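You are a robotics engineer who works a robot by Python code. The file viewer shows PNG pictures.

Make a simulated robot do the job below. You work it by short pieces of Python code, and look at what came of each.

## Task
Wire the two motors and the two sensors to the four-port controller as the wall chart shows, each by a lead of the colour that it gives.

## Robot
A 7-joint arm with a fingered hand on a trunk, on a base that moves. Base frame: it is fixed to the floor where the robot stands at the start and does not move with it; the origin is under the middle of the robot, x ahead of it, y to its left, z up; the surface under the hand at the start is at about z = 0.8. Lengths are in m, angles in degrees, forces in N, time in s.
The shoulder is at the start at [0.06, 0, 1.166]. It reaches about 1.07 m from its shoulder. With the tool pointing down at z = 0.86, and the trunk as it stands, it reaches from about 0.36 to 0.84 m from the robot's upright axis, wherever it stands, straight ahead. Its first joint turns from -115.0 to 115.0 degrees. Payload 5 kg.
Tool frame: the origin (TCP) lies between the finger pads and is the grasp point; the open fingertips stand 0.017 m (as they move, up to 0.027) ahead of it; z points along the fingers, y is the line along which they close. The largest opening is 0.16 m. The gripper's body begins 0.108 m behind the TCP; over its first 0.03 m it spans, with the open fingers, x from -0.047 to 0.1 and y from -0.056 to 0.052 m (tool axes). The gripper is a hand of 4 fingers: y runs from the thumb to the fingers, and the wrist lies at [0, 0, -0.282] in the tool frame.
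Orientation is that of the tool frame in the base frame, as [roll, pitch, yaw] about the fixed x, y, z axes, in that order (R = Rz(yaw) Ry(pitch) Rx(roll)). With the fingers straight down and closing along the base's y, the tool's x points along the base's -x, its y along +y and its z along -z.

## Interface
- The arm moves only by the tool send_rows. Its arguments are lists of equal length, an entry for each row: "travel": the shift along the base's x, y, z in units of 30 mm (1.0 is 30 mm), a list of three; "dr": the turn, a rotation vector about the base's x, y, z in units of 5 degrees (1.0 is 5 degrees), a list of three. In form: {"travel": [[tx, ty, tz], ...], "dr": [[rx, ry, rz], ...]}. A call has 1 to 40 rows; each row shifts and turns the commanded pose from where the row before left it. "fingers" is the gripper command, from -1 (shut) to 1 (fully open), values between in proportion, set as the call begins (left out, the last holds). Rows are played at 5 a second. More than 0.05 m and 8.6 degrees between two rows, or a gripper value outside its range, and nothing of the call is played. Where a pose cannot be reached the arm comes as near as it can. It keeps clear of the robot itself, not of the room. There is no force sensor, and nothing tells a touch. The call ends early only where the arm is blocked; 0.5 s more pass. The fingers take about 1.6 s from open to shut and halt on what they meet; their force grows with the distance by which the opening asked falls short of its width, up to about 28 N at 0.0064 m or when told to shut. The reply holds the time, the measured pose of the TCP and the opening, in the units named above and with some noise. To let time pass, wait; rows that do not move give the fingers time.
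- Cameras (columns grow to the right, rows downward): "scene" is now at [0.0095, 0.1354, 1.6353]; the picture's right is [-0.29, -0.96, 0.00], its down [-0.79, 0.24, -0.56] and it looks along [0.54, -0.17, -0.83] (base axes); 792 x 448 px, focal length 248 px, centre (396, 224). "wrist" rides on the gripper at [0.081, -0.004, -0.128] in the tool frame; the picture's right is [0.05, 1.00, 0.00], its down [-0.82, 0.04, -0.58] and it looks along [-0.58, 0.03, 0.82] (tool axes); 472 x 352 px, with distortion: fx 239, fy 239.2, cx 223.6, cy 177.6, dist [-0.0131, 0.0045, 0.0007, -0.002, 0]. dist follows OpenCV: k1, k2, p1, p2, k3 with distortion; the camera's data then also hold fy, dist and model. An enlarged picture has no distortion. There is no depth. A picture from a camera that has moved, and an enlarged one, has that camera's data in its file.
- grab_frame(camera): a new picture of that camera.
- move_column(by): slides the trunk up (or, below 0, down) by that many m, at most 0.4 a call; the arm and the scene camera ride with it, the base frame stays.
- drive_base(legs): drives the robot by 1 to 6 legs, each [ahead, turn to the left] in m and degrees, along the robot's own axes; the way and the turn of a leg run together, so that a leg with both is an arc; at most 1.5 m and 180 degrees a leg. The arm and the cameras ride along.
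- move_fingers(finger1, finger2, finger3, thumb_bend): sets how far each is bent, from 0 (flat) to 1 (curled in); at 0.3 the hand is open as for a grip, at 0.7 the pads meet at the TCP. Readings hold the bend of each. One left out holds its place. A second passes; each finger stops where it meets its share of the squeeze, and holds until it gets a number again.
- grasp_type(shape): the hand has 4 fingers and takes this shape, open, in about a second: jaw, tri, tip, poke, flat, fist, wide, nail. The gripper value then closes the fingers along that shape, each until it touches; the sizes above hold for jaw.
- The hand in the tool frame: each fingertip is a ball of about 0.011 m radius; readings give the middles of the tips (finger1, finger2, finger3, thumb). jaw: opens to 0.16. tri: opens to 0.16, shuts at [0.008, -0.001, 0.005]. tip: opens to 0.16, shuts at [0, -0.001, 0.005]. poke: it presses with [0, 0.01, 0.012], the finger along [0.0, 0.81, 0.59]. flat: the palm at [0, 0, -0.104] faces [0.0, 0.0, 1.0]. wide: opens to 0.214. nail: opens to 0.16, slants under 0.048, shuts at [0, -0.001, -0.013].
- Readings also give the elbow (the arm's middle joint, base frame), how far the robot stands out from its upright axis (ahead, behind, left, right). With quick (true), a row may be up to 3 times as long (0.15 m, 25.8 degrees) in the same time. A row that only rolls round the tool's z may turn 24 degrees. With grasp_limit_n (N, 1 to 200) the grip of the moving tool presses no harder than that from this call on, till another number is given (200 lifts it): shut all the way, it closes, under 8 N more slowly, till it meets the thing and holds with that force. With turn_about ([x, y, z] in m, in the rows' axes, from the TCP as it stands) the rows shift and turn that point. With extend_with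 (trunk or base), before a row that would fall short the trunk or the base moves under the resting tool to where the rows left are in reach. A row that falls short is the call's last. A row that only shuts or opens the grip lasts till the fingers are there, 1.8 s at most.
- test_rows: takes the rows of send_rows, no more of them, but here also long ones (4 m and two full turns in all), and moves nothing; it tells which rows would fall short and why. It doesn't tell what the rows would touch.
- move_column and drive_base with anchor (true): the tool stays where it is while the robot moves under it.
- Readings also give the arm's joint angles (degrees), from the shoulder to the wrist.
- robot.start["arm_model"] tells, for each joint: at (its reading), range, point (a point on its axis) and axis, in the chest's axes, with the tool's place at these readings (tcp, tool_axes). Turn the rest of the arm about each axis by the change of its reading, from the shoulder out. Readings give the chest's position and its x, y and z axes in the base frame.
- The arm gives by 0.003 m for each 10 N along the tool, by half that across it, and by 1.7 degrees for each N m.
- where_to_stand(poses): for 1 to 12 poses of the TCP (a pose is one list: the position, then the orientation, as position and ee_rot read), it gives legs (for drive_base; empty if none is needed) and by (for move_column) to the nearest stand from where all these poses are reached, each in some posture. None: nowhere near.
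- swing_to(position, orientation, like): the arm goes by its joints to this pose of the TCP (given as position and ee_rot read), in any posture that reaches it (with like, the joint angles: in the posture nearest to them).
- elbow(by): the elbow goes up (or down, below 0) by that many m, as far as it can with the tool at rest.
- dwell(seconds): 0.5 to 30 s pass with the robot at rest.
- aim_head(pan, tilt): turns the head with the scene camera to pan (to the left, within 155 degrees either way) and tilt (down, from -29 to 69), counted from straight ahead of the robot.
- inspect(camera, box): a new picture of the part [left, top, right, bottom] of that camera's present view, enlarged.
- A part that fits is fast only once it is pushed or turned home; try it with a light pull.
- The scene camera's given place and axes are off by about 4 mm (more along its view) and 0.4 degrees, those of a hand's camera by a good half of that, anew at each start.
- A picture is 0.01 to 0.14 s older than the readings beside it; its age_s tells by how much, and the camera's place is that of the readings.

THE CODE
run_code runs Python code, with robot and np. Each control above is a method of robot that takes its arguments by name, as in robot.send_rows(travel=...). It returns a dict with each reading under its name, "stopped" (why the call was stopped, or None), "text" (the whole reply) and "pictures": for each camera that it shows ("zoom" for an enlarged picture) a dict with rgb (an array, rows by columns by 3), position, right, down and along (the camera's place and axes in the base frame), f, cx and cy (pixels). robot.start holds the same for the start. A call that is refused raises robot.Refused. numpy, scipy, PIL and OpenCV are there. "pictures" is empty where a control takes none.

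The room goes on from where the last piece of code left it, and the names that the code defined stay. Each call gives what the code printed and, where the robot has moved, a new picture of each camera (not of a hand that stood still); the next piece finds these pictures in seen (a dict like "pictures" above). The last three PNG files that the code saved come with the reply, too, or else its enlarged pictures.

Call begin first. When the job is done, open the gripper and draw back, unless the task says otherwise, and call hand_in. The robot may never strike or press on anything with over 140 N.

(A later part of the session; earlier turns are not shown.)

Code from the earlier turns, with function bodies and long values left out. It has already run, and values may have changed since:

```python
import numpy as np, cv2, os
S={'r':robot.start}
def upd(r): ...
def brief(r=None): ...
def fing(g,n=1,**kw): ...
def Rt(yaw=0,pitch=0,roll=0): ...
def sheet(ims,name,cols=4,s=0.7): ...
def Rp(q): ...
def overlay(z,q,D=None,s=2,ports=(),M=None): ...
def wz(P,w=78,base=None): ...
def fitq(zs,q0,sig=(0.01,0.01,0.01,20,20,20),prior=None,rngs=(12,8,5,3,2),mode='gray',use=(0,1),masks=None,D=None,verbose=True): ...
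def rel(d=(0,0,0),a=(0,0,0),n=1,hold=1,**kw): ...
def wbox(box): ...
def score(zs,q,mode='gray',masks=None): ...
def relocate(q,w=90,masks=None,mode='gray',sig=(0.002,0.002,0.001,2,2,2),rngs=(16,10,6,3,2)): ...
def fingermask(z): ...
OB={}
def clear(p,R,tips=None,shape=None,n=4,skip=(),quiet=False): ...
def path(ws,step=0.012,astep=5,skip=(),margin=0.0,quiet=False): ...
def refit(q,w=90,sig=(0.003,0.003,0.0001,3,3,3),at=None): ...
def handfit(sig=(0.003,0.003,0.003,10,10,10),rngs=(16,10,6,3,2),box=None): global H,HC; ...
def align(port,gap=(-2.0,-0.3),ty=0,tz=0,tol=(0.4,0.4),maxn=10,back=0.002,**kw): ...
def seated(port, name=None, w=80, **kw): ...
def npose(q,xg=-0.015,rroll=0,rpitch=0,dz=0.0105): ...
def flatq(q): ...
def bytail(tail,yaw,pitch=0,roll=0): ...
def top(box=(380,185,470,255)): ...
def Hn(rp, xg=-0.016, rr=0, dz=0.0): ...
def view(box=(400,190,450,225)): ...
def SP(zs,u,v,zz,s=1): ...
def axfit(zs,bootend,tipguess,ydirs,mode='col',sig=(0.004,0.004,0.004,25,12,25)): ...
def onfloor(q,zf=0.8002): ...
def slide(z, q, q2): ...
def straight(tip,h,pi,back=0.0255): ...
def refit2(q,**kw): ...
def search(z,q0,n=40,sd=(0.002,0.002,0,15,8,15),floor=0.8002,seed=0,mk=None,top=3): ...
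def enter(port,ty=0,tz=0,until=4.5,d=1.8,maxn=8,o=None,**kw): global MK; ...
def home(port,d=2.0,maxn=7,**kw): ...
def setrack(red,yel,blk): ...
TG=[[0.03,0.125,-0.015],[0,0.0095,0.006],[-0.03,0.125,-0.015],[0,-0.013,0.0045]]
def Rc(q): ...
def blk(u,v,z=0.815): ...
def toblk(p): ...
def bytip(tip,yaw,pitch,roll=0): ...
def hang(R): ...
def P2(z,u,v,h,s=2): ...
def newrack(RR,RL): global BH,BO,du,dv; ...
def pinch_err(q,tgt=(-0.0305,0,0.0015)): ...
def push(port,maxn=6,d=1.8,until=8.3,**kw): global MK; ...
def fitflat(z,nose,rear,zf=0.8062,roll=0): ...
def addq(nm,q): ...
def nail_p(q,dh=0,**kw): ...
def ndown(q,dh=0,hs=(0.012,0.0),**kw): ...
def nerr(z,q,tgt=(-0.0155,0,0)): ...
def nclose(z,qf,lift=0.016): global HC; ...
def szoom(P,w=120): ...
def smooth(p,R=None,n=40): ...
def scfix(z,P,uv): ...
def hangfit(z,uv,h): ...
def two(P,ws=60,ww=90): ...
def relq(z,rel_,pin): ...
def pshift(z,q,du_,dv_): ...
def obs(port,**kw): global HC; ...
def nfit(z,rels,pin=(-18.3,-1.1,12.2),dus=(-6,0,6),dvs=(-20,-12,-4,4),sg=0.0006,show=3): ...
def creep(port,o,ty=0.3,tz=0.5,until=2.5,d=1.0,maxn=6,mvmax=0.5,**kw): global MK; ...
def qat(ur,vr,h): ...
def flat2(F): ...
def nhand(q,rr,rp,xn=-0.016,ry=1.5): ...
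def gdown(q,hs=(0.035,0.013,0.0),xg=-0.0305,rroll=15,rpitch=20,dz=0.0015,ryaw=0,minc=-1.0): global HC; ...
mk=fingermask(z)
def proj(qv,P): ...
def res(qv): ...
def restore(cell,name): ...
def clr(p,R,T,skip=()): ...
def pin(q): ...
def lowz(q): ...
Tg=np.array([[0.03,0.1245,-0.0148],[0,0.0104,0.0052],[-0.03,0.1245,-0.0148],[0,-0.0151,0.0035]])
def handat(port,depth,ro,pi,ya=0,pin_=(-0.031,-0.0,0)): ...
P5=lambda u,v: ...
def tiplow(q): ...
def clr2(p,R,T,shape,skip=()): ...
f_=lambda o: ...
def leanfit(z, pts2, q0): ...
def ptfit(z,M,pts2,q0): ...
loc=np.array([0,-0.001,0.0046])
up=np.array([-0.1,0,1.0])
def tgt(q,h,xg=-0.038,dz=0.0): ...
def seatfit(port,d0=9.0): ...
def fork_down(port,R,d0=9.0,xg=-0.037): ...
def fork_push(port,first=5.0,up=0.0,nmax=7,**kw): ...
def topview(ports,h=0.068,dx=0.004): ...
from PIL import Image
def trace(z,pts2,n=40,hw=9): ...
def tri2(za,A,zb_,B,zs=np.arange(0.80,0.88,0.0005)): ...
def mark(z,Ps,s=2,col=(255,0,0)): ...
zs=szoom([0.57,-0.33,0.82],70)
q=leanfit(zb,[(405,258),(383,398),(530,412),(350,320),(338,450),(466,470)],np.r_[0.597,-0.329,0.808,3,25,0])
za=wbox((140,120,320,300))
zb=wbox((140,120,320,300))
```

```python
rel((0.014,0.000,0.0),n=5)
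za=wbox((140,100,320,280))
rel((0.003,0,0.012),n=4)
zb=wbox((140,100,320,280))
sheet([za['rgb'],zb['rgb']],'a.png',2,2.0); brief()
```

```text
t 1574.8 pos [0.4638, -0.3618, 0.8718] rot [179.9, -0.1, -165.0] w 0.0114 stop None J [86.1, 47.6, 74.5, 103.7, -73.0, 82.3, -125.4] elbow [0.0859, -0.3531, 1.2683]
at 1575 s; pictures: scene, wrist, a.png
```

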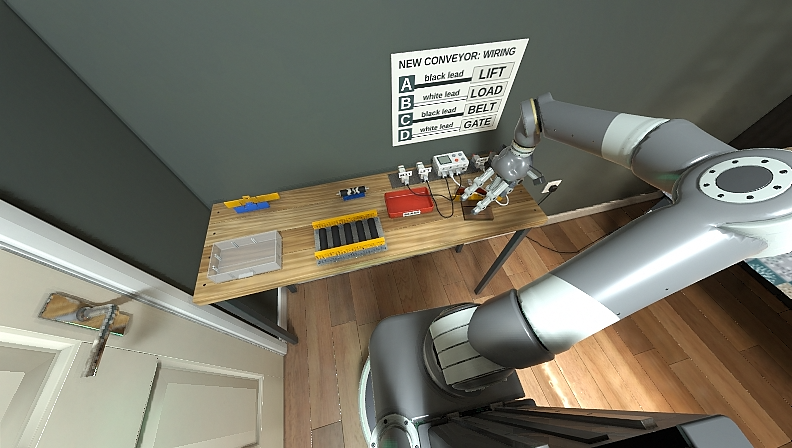

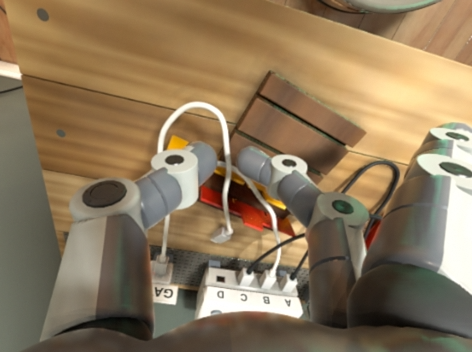

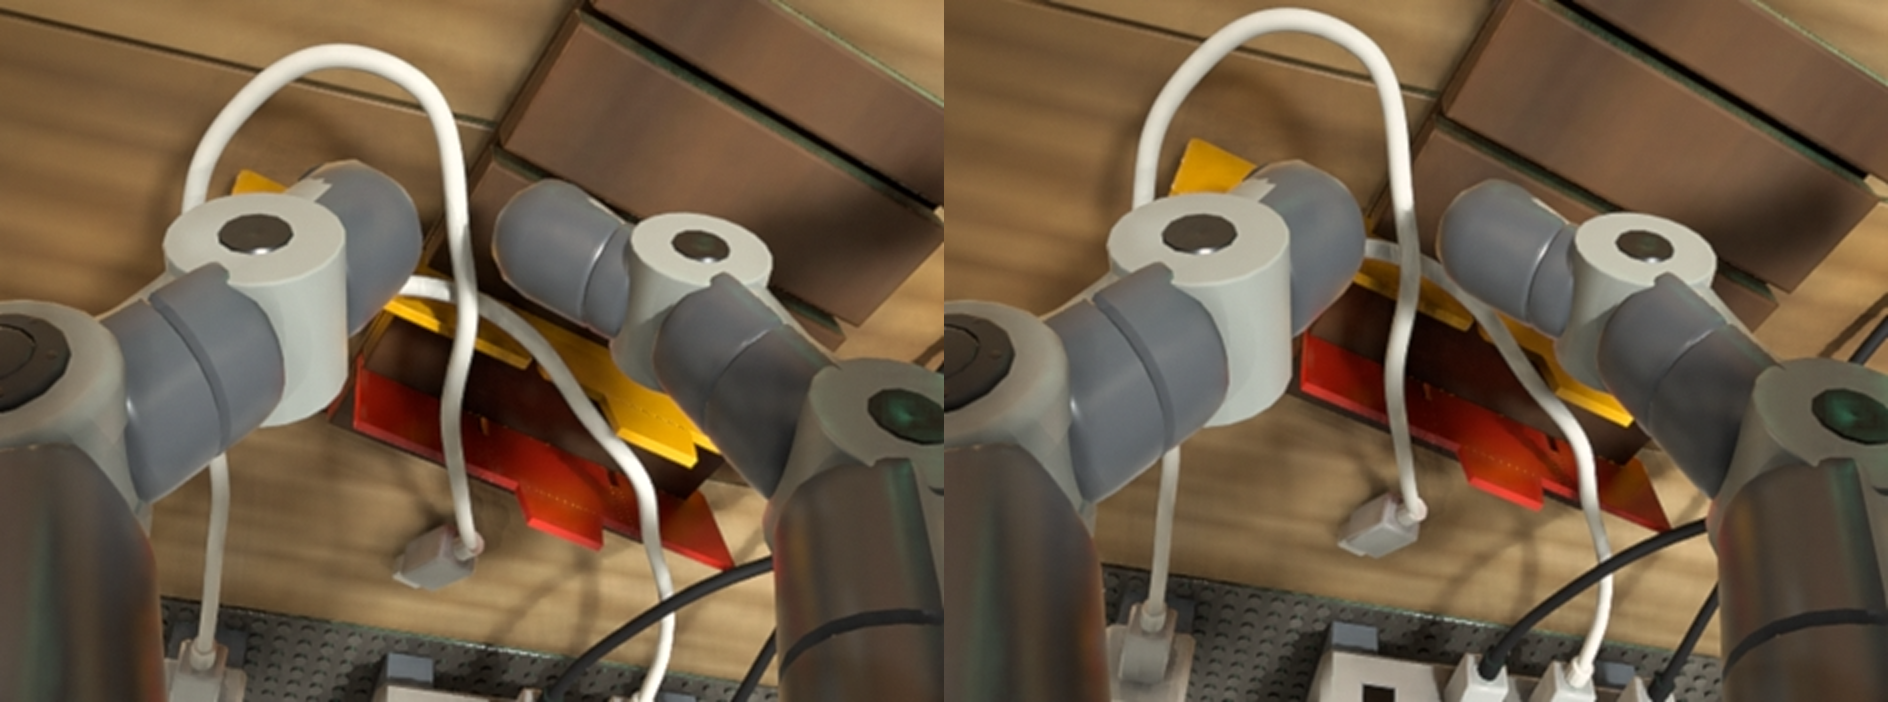

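```python
rel((0,0,0.018),n=3)
path([(np.array([0.565,-0.335,0.885]),Rt(0,0,5))],step=0.012,astep=3); rel()
fing(-0.5,3)
zb=wz(np.array([0.587,-0.325,0.81]),90); zs=szoom([0.57,-0.33,0.82],70)
sheet([zb['rgb']],'a.png',1,2.0); brief()
```

```text
t 1578.2 pos [0.5647, -0.3388, 0.8852] rot [175.0, -0.1, -180.0] w 0.0114 stop None J [69.0, 53.1, 68.3, 84.5, -71.6, 90.9, -115.7] elbow [0.1729, -0.3459, 1.2327]
g -0.5 w 0.0393 bend [0.02, 0.6, 0.02, 0.6] tips [[0.0305, 0.1226, -0.0131], [0.0001, 0.0301, 0.0058], [-0.0294, 0.1245, -0.0145], [0.0, -0.0317, 0.004]]
t 1579.8 pos [0.5647, -0.3385, 0.8852] rot [175.0, 0.0, -180.0] w 0.0393 stop None J [69.1, 53.0, 68.4, 84.7, -71.6, 90.8, -115.6] elbow [0.1729, -0.3459, 1.2327]
at 1580 s; pictures: scene, wrist, a.png
```

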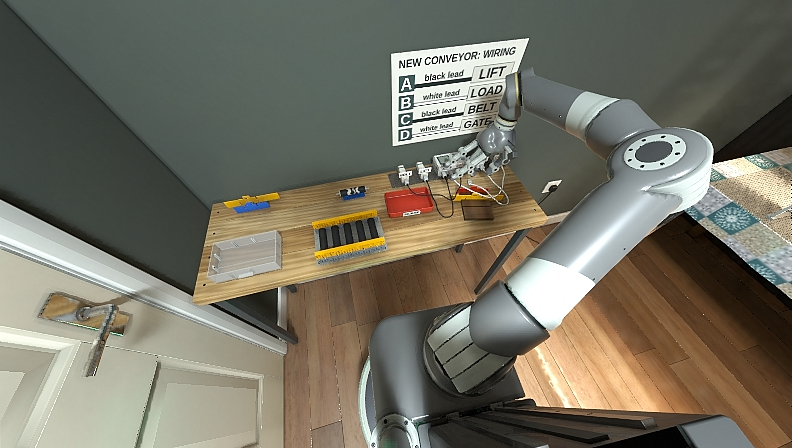

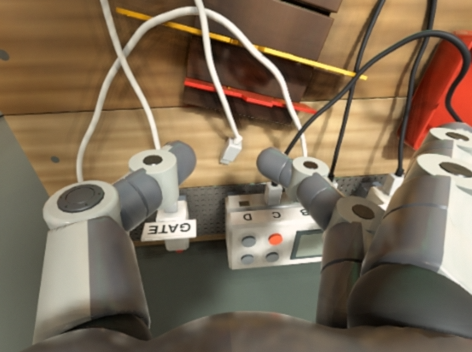

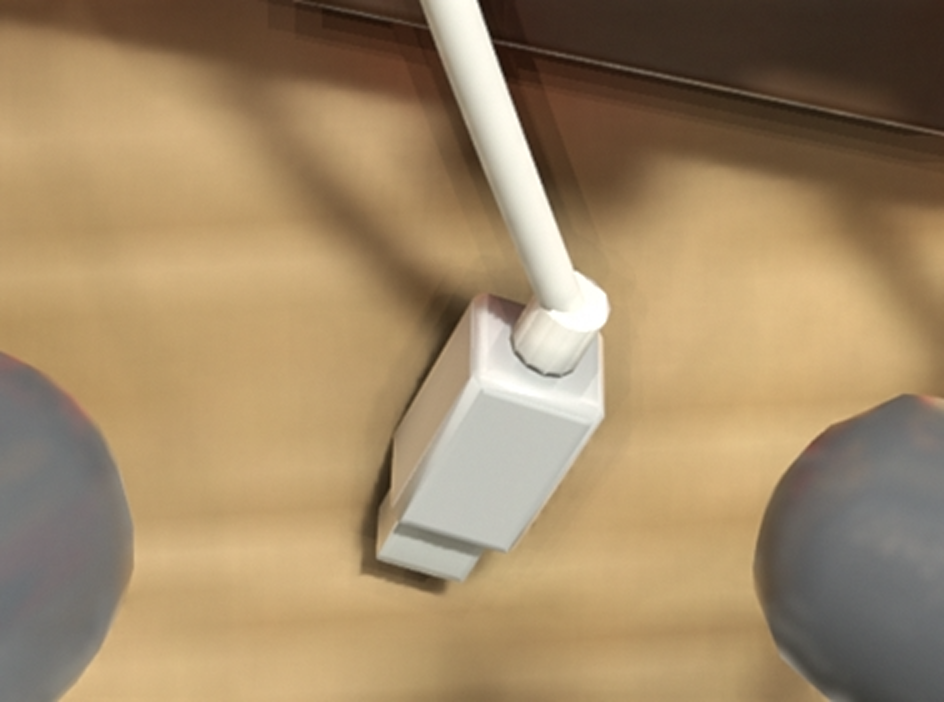

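```python
q=leanfit(zb,[(478,295),(474,385),(602,418),(392,440),(392,520),(508,551)],np.r_[0.597,-0.327,0.807,-17,25,0])
sheet([overlay(zb,q,s=2)],'a.png',1,1.0)
OB.pop('W2b',None)
print('lead',np.round([P2(zb,450,0,0.832),P2(zb,560,290,0.818)],4))
for yw in (-5,0,5):
  for pt in (0,-8):
    for ro in (5,10):
        RG=Rt(yw,pt,ro); print(yw,pt,ro,clr2(tgt(q,0,-0.037),RG,Tg,'tip')[:2],clr2(tgt(q,0,-0.029),RG,TG,'tip')[:3])
print(np.round(Tg,4),np.round(TG,4))
```

```text
q [ 0.603  -0.3273  0.8066] [-18.3  19.4  -0.2] n 113 med 0.02 sd [0.17 0.05 0.28] [0.2 0.4 0.6]
tail [ 0.577  -0.3187  0.8162] low 0.8003
lead [[ 0.5447 -0.3333  0.832 ]
 [ 0.5754 -0.3204  0.818 ]]
-5 0 5 [(1.6, 'block', 'f2_0'), (1.8, 'table', 'thumbnail')] [(-1.6, 'table', 'thumbnail'), (5.3, 'ctrl', 'f3_0'), (7.9, 'block', 'f2_0')]
-5 0 10 [(0.3, 'table', 'thumbnail'), (1.8, 'block', 'thumb0')] [(-2.9, 'table', 'thumbnail'), (5.2, 'ctrl', 'f3_0'), (8.0, 'block', 'f2_0')]
-5 -8 5 [(1.6, 'block', 'f2_0'), (2.0, 'table', 'thumbnail')] [(-1.5, 'table', 'thumbnail'), (-1.0, 'ctrl', 'f3_drum1'), (5.3, 'plugA', 'f3_0')]
-5 -8 10 [(0.5, 'table', 'thumbnail'), (1.6, 'block', 'thumb0')] [(-2.8, 'table', 'thumbnail'), (-1.0, 'ctrl', 'f3_0'), (6.6, 'bootC', 'f2_drum1')]
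0 0 5 [(0.7, 'block', 'f2_0'), (1.8, 'table', 'thumbnail')] [(-1.6, 'table', 'thumbnail'), (6.9, 'block', 'f2_0'), (12.2, 'plugA', 'f3_0')]
0 0 10 [(0.3, 'table', 'thumbnail'), (1.3, 'block', 'f2_0')] [(-2.9, 'table', 'thumbnail'), (7.1, 'block', 'f2_0'), (12.9, 'bootC', 'f2_0')]
0 -8 5 [(0.8, 'block', 'f2_0'), (2.0, 'table', 'thumbnail')] [(-1.5, 'table', 'thumbnail'), (6.9, 'block', 'f2_0'), (7.6, 'ctrl', 'f3_drum1')]
0 -8 10 [(0.5, 'table', 'thumbnail'), (1.4, 'block', 'f2_0')] [(-2.8, 'table', 'thumbnail'), (7.2, 'block', 'f2_0'), (7.9, 'ctrl', 'f3_drum1')]
5 0 5 [(-0.1, 'block', 'f2_0'), (1.8, 'table', 'thumbnail')] [(-1.6, 'table', 'thumbnail'), (5.8, 'block', 'f2_0'), (11.9, 'red', 'f2_drum1')]
5 0 10 [(0.3, 'table', 'thumbnail'), (0.5, 'block', 'f2_0')] [(-2.9, 'table', 'thumbnail'), (6.2, 'block', 'f2_0'), (12.0, 'bootGATE', 'thumbdrum2')]
5 -8 5 [(-0.1, 'block', 'f2_0'), (2.0, 'table', 'thumbnail')] [(-1.5, 'table', 'thumbnail'), (6.0, 'block', 'f2_0'), (11.8, 'bootGATE', 'thumbdrum2')]
5 -8 10 [(0.5, 'table', 'thumbnail'), (0.6, 'block', 'f2_0')] [(-2.8, 'table', 'thumbnail'), (6.3, 'block', 'f2_0'), (7.4, 'bootGATE', 'thumbdrum2')]
[[ 0.03    0.1245 -0.0148]
 [ 0.      0.0104  0.0052]
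 [-0.03    0.1245 -0.0148]
 [ 0.     -0.0151  0.0035]] [[ 0.03    0.125  -0.015 ]
 [ 0.      0.0095  0.006 ]
 [-0.03    0.125  -0.015 ]
 [ 0.     -0.013   0.0045]]
at 1580 s; pictures: a.png
```

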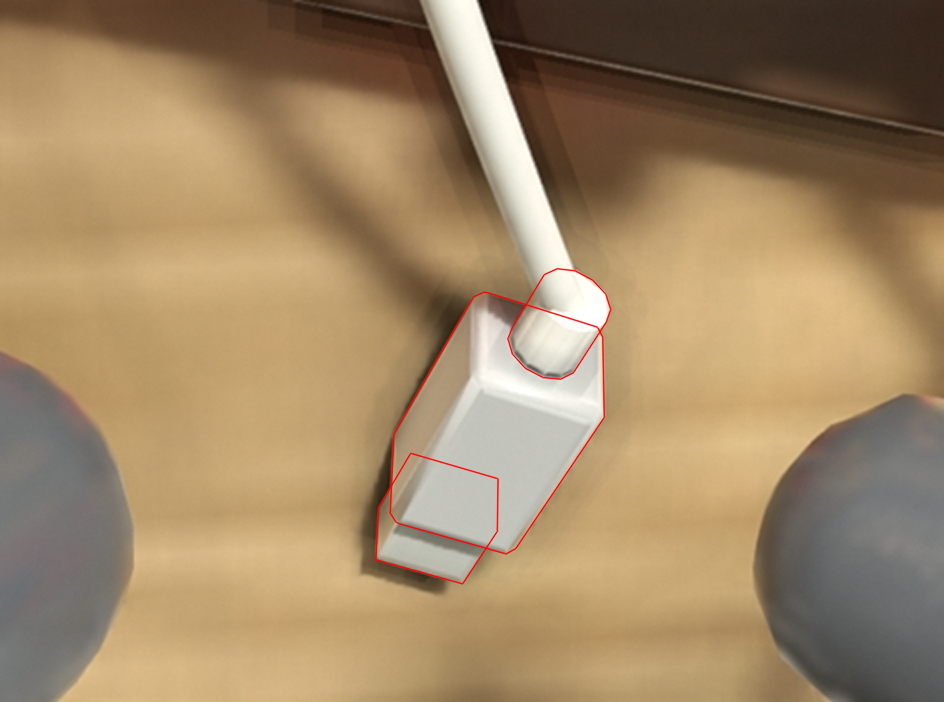

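```python
fing(-0.87,4,grasp_limit_n=5)
RG=Rt(2,0,8); PL=np.array([0.5692,-0.3225,0.8205]); p=PL-RG@loc
clear(p,RG)
path([(p+up*0.035,RG),(p+up*0.020,RG)],step=0.008,astep=3); rel()
z,q=relocate(q,masks=fingermask,sig=(0.003,0.003,0.0003,3,2,2),mode='col'); pin(q); i1=overlay(z,q,s=1)
path([(p+up*0.010,RG)],step=0.005); rel()
z,q=relocate(q,masks=fingermask,sig=(0.003,0.003,0.0003,3,2,2),mode='col'); pin(q); i2=overlay(z,q,s=1)
sheet([i1,i2],'a.png',2,2.0)
```

```text
g -0.87 w 0.0109 bend [0.02, 0.67, 0.01, 0.67] tips [[0.0302, 0.1231, -0.0144], [0.0, 0.0161, 0.0068], [-0.0302, 0.1243, -0.0144], [-0.0004, -0.0176, 0.0036]]
[(0.5, 'block', 'f2_0'), (2.1, 'table', 'thumbnail'), (6.1, 'red', 'f2_drum1'), (12.7, 'redtab', 'f2_0')]
t 1583.8 pos [0.5662, -0.3216, 0.8468] rot [172.3, 0.1, -178.1] w 0.0112 stop None J [68.5, 56.5, 67.5, 86.4, -70.8, 87.1, -114.9] elbow [0.1821, -0.3593, 1.2166]
q [ 0.6025 -0.3266  0.8066] [-18.2  19.8  -0.9] n 64 med 0.03 sd [0.23 0.08 0.3 ] [0.2 0.4 0.7]
pinch in plug [-45.5  -6.6  20.6] rel [ 1.6 21.5 18.3]
t 1585.3 pos [0.569, -0.3222, 0.8327] rot [172.2, 0.0, -178.0] w 0.0112 stop None J [68.4, 58.1, 67.7, 86.5, -72.3, 86.6, -114.0] elbow [0.185, -0.3691, 1.206]
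q [ 0.6026 -0.3265  0.8065] [-18.8  19.7  -0.6] n 85 med 0.03 sd [0.23 0.06 0.29] [0.2 0.3 0.6]
pinch in plug [-38.2  -6.8   8.6] rel [ 1.2 22.1 18.2]
at 1586 s; pictures: scene, wrist, a.png
```

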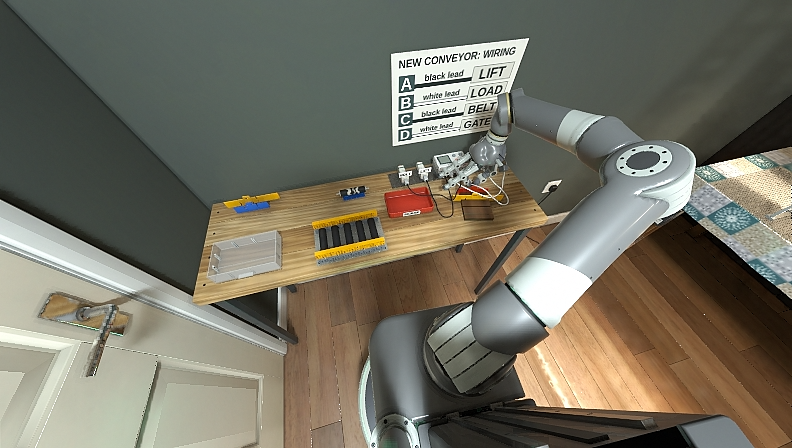

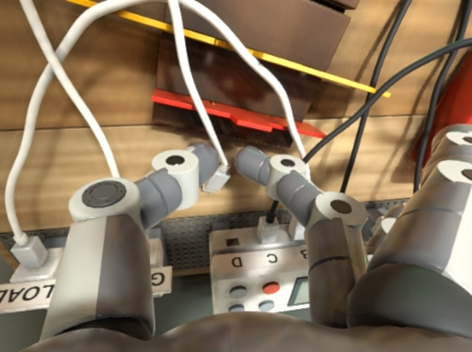

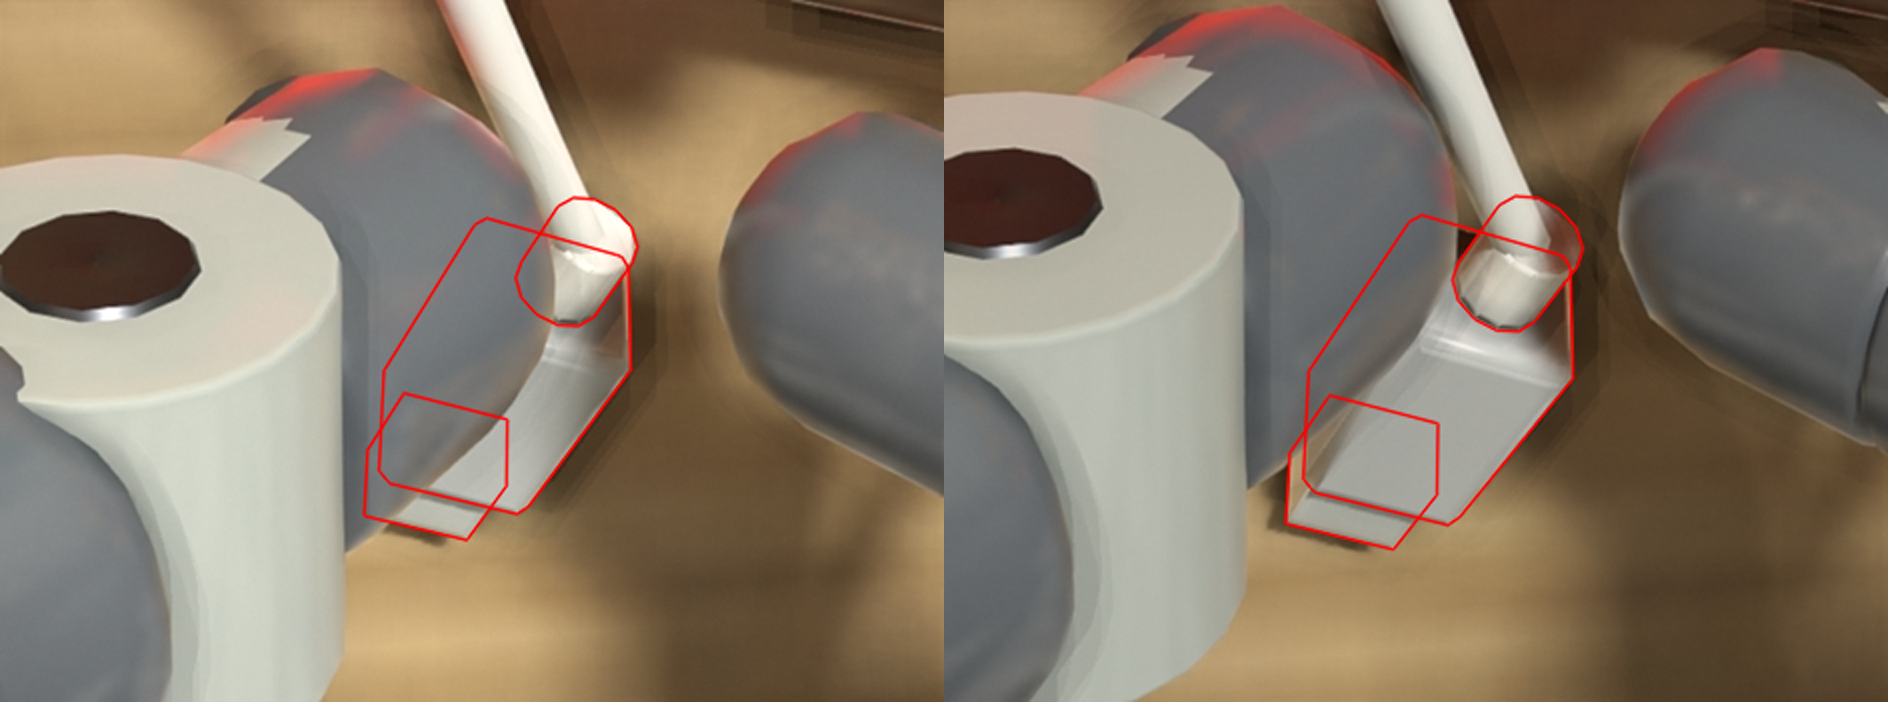

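```python
rel((0.0015,0,-0.0065),n=4)
z,q=relocate(q,masks=fingermask,sig=(0.003,0.003,0.0003,3,2,2),mode='col'); pin(q); i1=overlay(z,q,s=1); brief()
rel((-0.0005,-0.005,0),n=3)
z,q=relocate(q,masks=fingermask,sig=(0.003,0.003,0.0003,5,2,2),mode='col'); pin(q); i2=overlay(z,q,s=1); brief()
sheet([i1,i2],'a.png',2,2.0)
```

```text
q [ 0.603  -0.3262  0.8065] [-20.7  19.6  -0.6] n 82 med 0.02 sd [0.24 0.07 0.29] [0.2 0.3 0.6]
pinch in plug [-35.6  -5.3   3.1] rel [ 0.7 23.8 18. ]
t 1586.8 pos [0.5705, -0.3196, 0.8267] rot [172.1, 0.0, -178.2] w 0.0112 stop None J [68.0, 58.6, 67.2, 86.5, -72.4, 85.9, -113.6] elbow [0.1881, -0.3653, 1.2021]
q [ 0.6031 -0.3256  0.8064] [-20.7  19.8  -0.5] n 139 med 0.22 sd [0.18 0.04 0.22] [0.2 0.2 0.5]
pinch in plug [-35.3 -12.6   4.7] rel [ 0.4 23.8 18.2]
t 1587.8 pos [0.5689, -0.3261, 0.8281] rot [172.2, 0.0, -178.1] w 0.0112 stop None J [68.2, 58.6, 67.1, 86.1, -72.3, 86.1, -114.3] elbow [0.1868, -0.3643, 1.2015]
at 1588 s; pictures: scene, wrist, a.png
```

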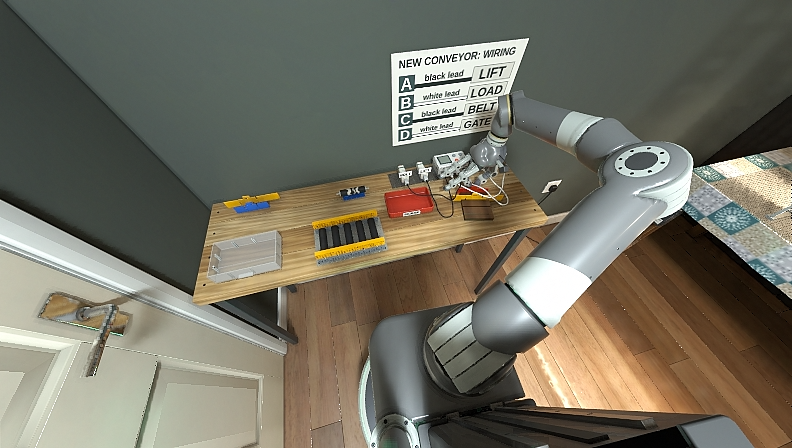

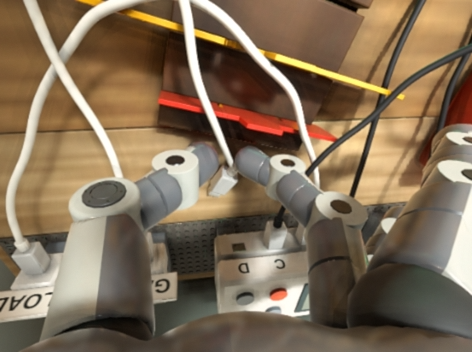

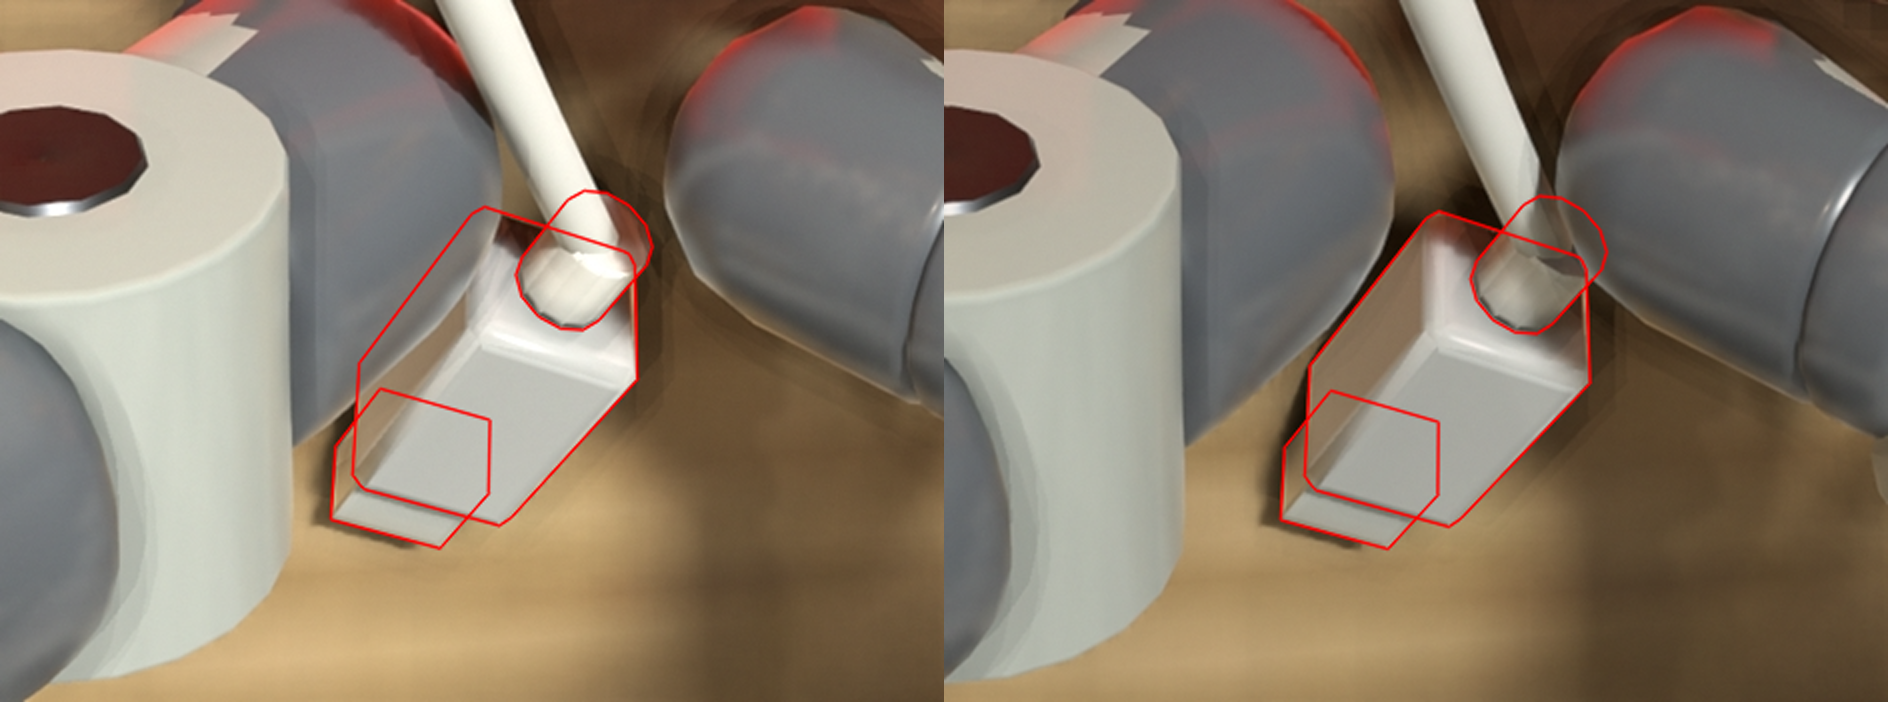

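```python
rel((0.002,0,-0.003),n=2)
ims=[]
for k in range(2):
    rel((0,-0.0045,0),n=3)
    q0=q.copy()
    best=None
    for dy in (0,4,8):
        nose=q0[:3]+Rp(q0)[:,0]*0.009; qq=q0.copy(); qq[3]+=dy; qq[:3]=nose-Rp(qq)[:,0]*0.009
        if dy==0: z=wz(qq[:3]+Rp(qq)@np.array([-0.012,0,0]),90); mk=fingermask(z)
        qq=fitq(z,qq,(0.002,0.002,0.0003,4,2,2),rngs=(10,6,3,2),mode='col',masks=[mk],verbose=False); s_=score([z],qq,'col',[mk])
        if best is None or s_>best[0]: best=(s_,qq)
    q=best[1]; print(best[0],np.round(q,4)); pin(q); ims.append(overlay(z,q,s=1))
brief(); sheet(ims,'a.png',2,2.0)
```

```text
0.5930207692655282 [  0.6026  -0.3282   0.8066 -10.9761  21.535   -0.3836]
pinch in plug [-32.1  -9.3   0.3] rel [ 3.  14.7 20.2]
0.4399633391048789 [ 0.6034 -0.3302  0.8068 -3.3287 21.3925 -2.7978]
pinch in plug [-32.9  -7.7  -0.1] rel [ 8.2  7.8 20.8]
t 1590.5 pos [0.5722, -0.3361, 0.8243] rot [172.2, 0.1, -178.0] w 0.0112 stop None J [67.9, 59.2, 66.2, 84.5, -72.4, 86.4, -115.7] elbow [0.1906, -0.3649, 1.198]
at 1591 s; pictures: scene, wrist, a.png
```

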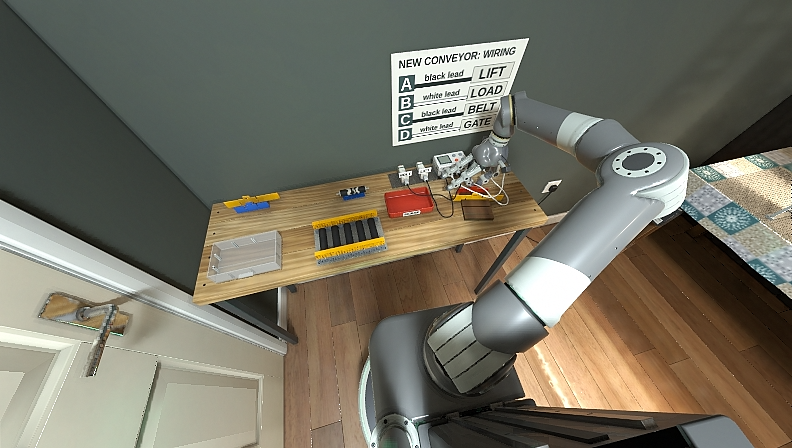

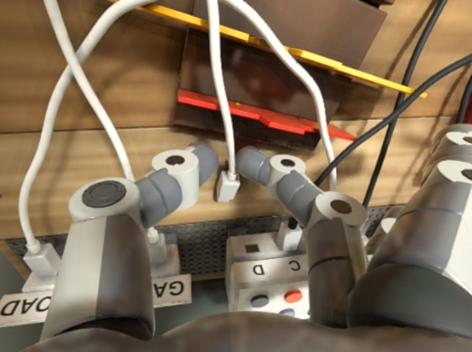

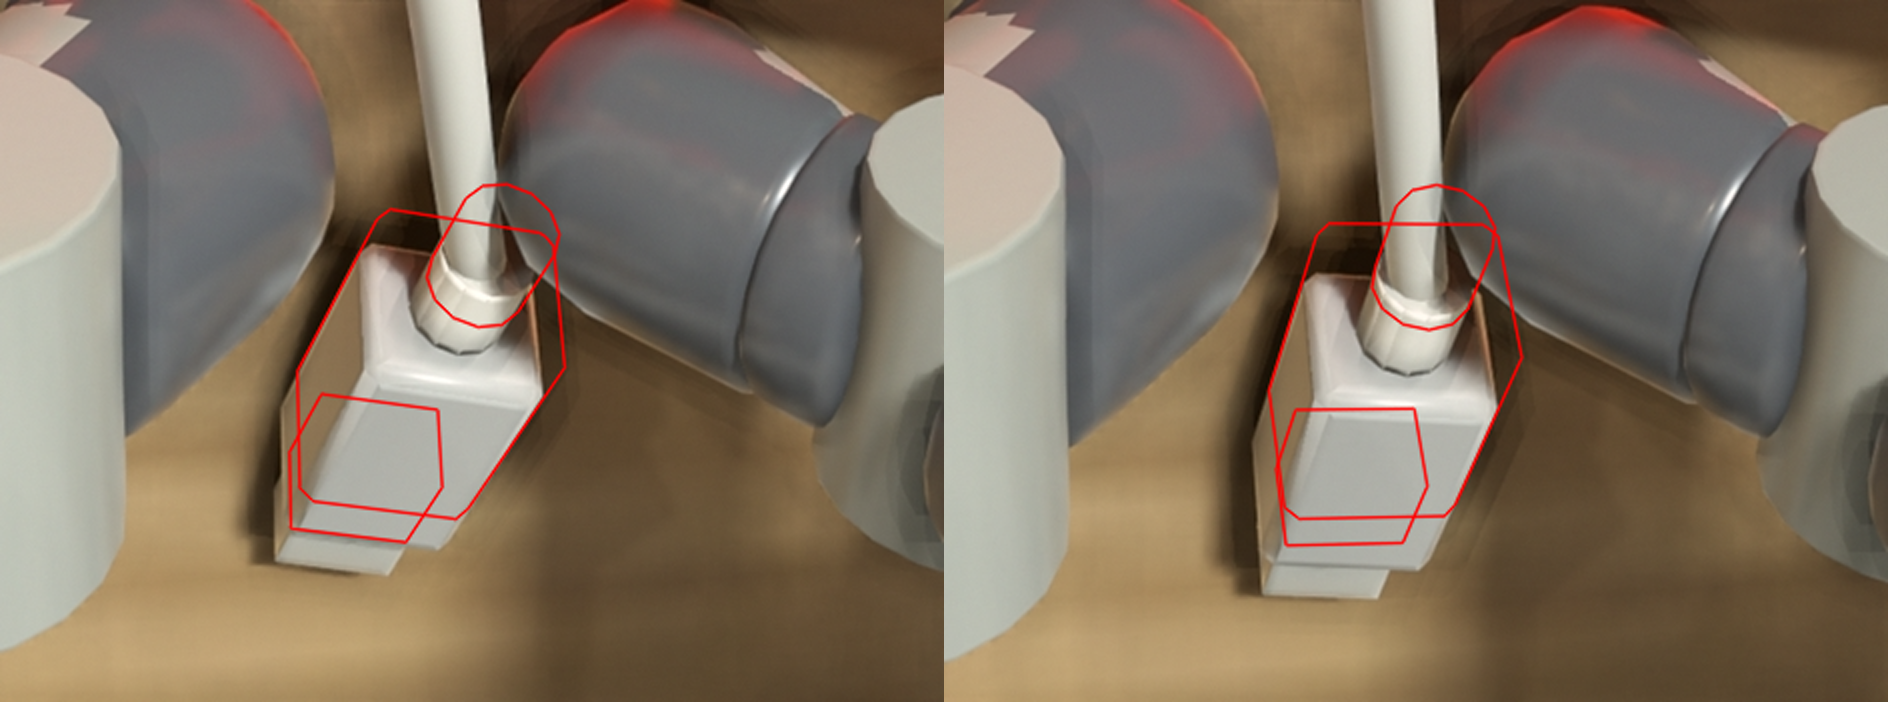

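```python
q=leanfit(z,[(1310-944,278),(1315-944,405),(1495-944,405),(1256-944,440),(1265-944,565),(1422-944,568)],q); pin(q)
sheet([overlay(z,q,s=2)],'a.png',1,1.0)
```

```text
q [ 0.6087 -0.3314  0.8065] [-4.9 18.8 -0.8] n 124 med 0.02 sd [0.2  0.06 0.24] [0.1 0.2 0.4]
tail [ 0.5813 -0.329   0.8159] low 0.8003
pinch in plug [-37.9  -7.8   0.2] rel [ 6.  9. 18.]
at 1591 s; pictures: a.png
```

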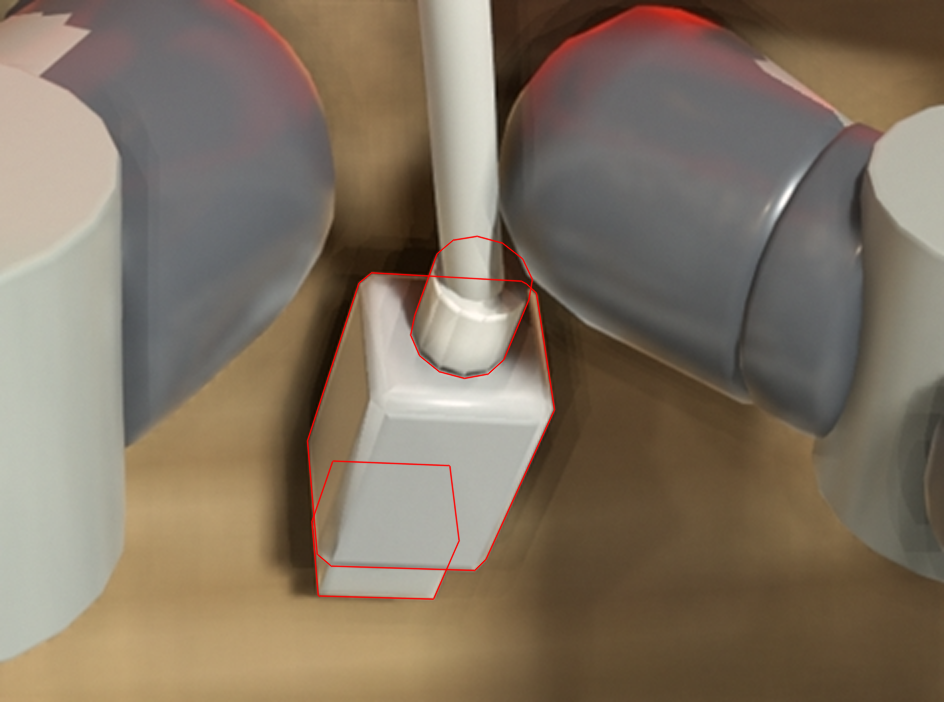

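```python
rel((0.001,0.0045,0),n=3)
z,q=relocate(q,masks=fingermask,sig=(0.003,0.003,0.0003,4,2,2),mode='col'); e=pin(q); i1=overlay(z,q,s=1)
d=Rp(q)@(np.array([-0.033,-0.0015,0.0004])-e); print(d); assert np.linalg.norm(d)<0.009
rel(d,n=3)
z,q=relocate(q,masks=fingermask,sig=(0.003,0.003,0.0003,4,2,2),mode='col'); e=pin(q); i2=overlay(z,q,s=1)
brief(); sheet([i1,i2],'a.png',2,2.0)
```

```text
q [ 0.6076 -0.3305  0.8064] [-7.5 20.  -0.1] n 115 med 0.16 sd [0.21 0.05 0.25] [0.2 0.2 0.4]
pinch in plug [-37.5  -5.3   0.1] rel [ 4.3 11.5 18.9]
[ 0.0048  0.0032 -0.0013]
q [ 0.6077 -0.3298  0.8063] [-7.7 19.7 -0.3] n 96 med 0.08 sd [0.23 0.06 0.28] [0.2 0.3 0.4]
pinch in plug [-32.6  -2.9   0.6] rel [ 4.6 11.6 18.6]
t 1592.7 pos [0.5769, -0.3285, 0.8231] rot [172.2, 0.0, -178.1] w 0.0112 stop None J [67.0, 59.2, 66.1, 84.4, -72.2, 86.2, -114.9] elbow [0.1935, -0.3653, 1.1977]
at 1593 s; pictures: scene, wrist, a.png
```

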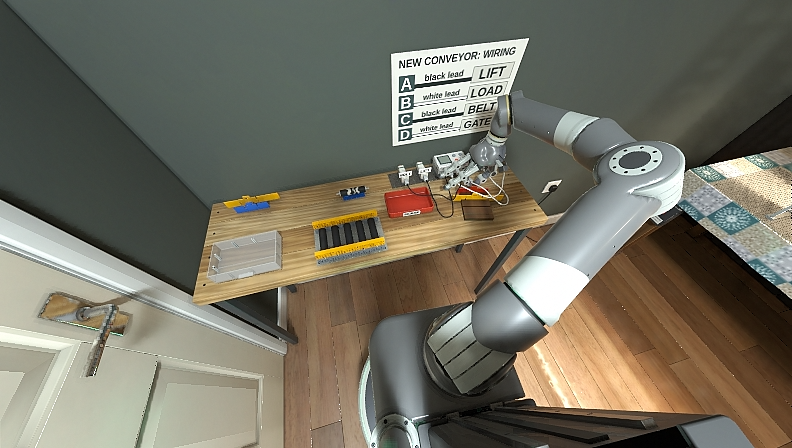

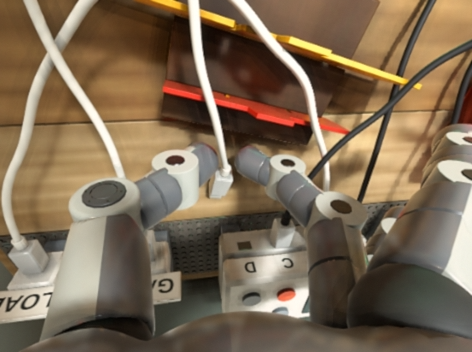

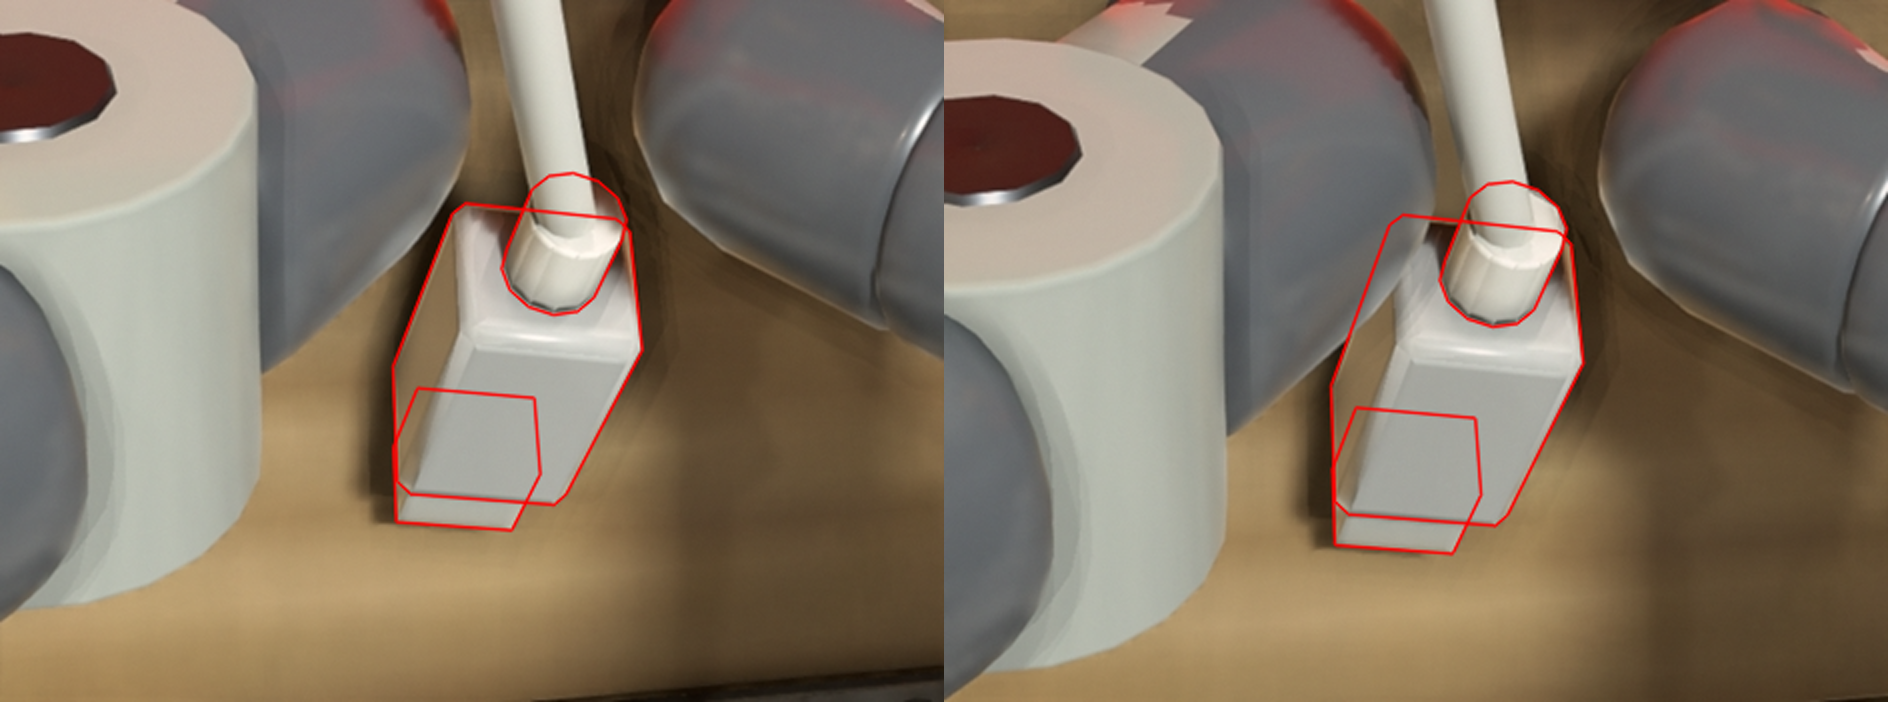

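```python
d=Rp(q)@(np.array([-0.029,-0.0022,0.0002])-e); print(d)
rel(d,n=3,grasp_limit_n=6)
z,q=relocate(q,masks=fingermask,sig=(0.003,0.003,0.0003,4,2,2),mode='col'); e=pin(q); i2=overlay(z,q,s=1)
brief(); sheet([i2],'a.png',2,2.0); print(S['r']['fingertips'])
```

```text
[ 0.0033  0.0002 -0.0016]
q [ 0.6104 -0.3317  0.8064] [-8.1 19.4 -0.6] n 92 med 0.02 sd [0.23 0.06 0.28] [0.2 0.3 0.5]
pinch in plug [-29.7  -1.5   0.7] rel [ 4.8 12.1 18.2]
t 1593.6 pos [0.5825, -0.3292, 0.8222] rot [172.1, 0.0, -178.0] w 0.0112 stop None J [66.2, 59.5, 65.7, 83.6, -72.3, 86.3, -115.1] elbow [0.1968, -0.3653, 1.1956]
[[0.0298, 0.1247, -0.0149], [0.0, 0.0161, 0.0068], [-0.0302, 0.1243, -0.0144], [-0.0004, -0.0176, 0.0036]]
at 1594 s; pictures: scene, wrist, a.png
```

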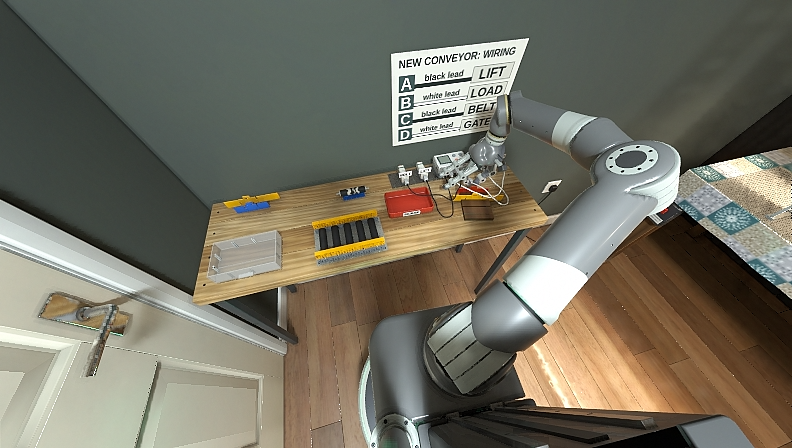

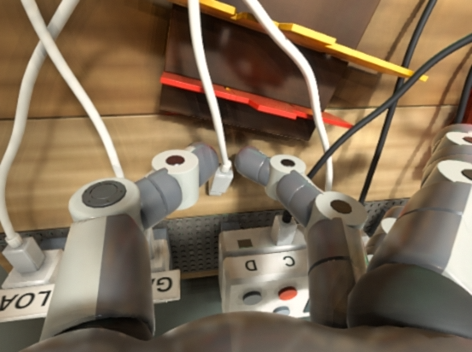

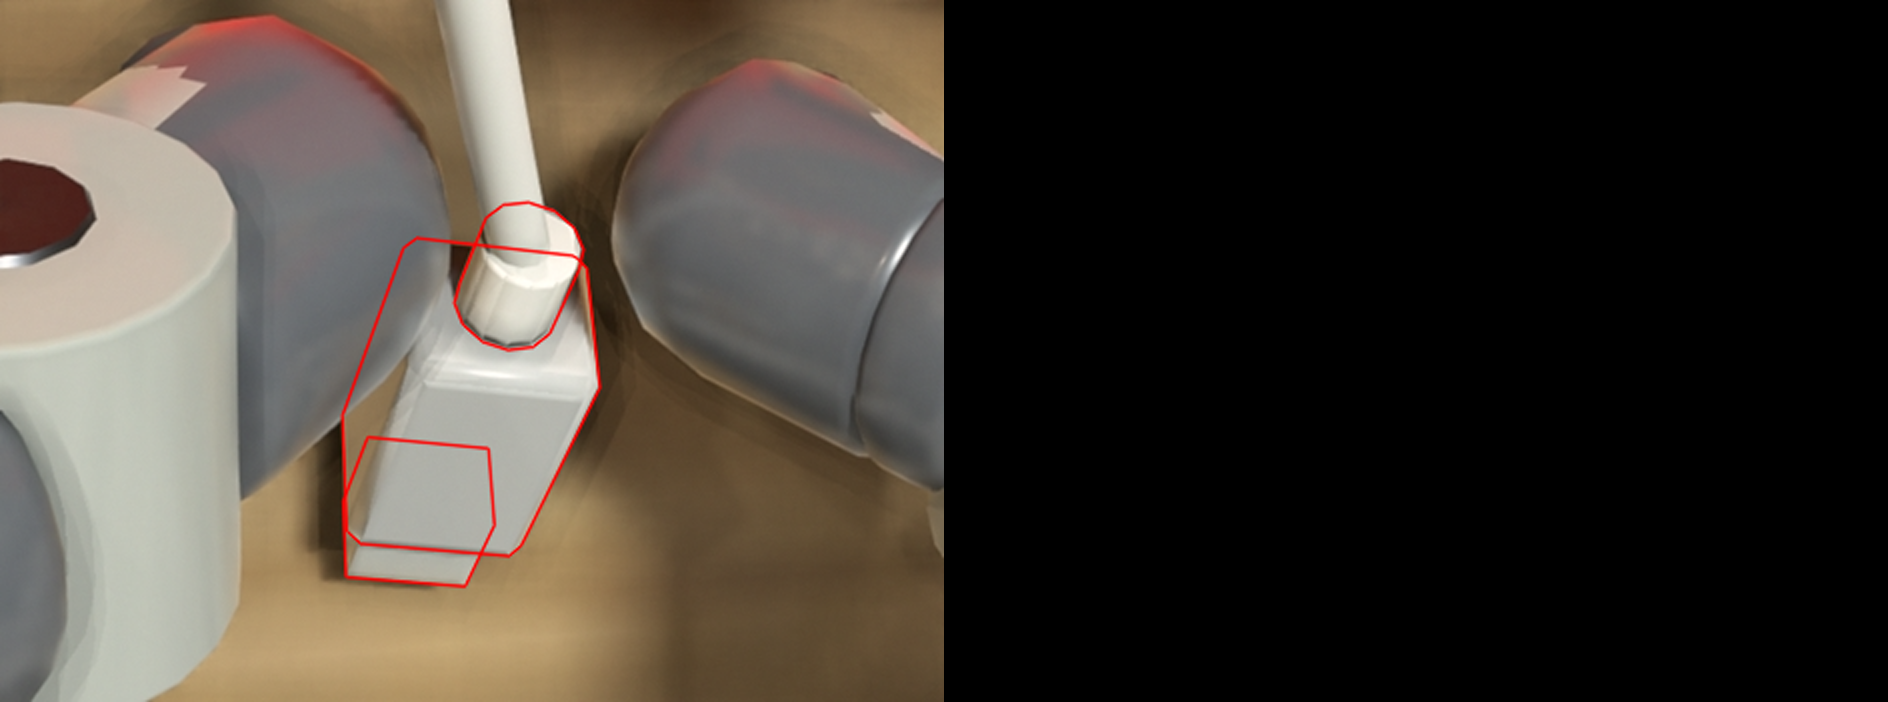

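```python
r=upd(robot.move_fingers(finger1=0,finger2=0.78,finger3=0,thumb_bend=0.76)); print(r['grip_width'],r['bend'],r['fingertips'])
za=wbox((170,130,280,212))
rel((-0.002,0,0.015),n=6)
z=wbox((170,130,280,212)); print(S['r']['fingertips']); brief()
sheet([za['rgb'],z['rgb']],'a.png',2,2.0)
```

```text
0.1264 [0.01, 0.69, 0.01, 0.69] [[0.03, 0.1251, -0.0159], [-0.0005, 0.0129, 0.0036], [-0.0302, 0.1243, -0.0144], [-0.0002, -0.0117, 0.0019]]
[[0.03, 0.1251, -0.0159], [-0.0006, 0.013, 0.0045], [-0.0302, 0.1243, -0.0144], [-0.0002, -0.0117, 0.0019]]
t 1596.2 pos [0.5793, -0.3269, 0.8357] rot [172.1, 0.0, -178.0] w 0.1263 stop None J [66.6, 58.2, 66.2, 83.5, -71.5, 87.4, -115.8] elbow [0.1967, -0.3619, 1.2053]
at 1596 s; pictures: scene, wrist, a.png
```

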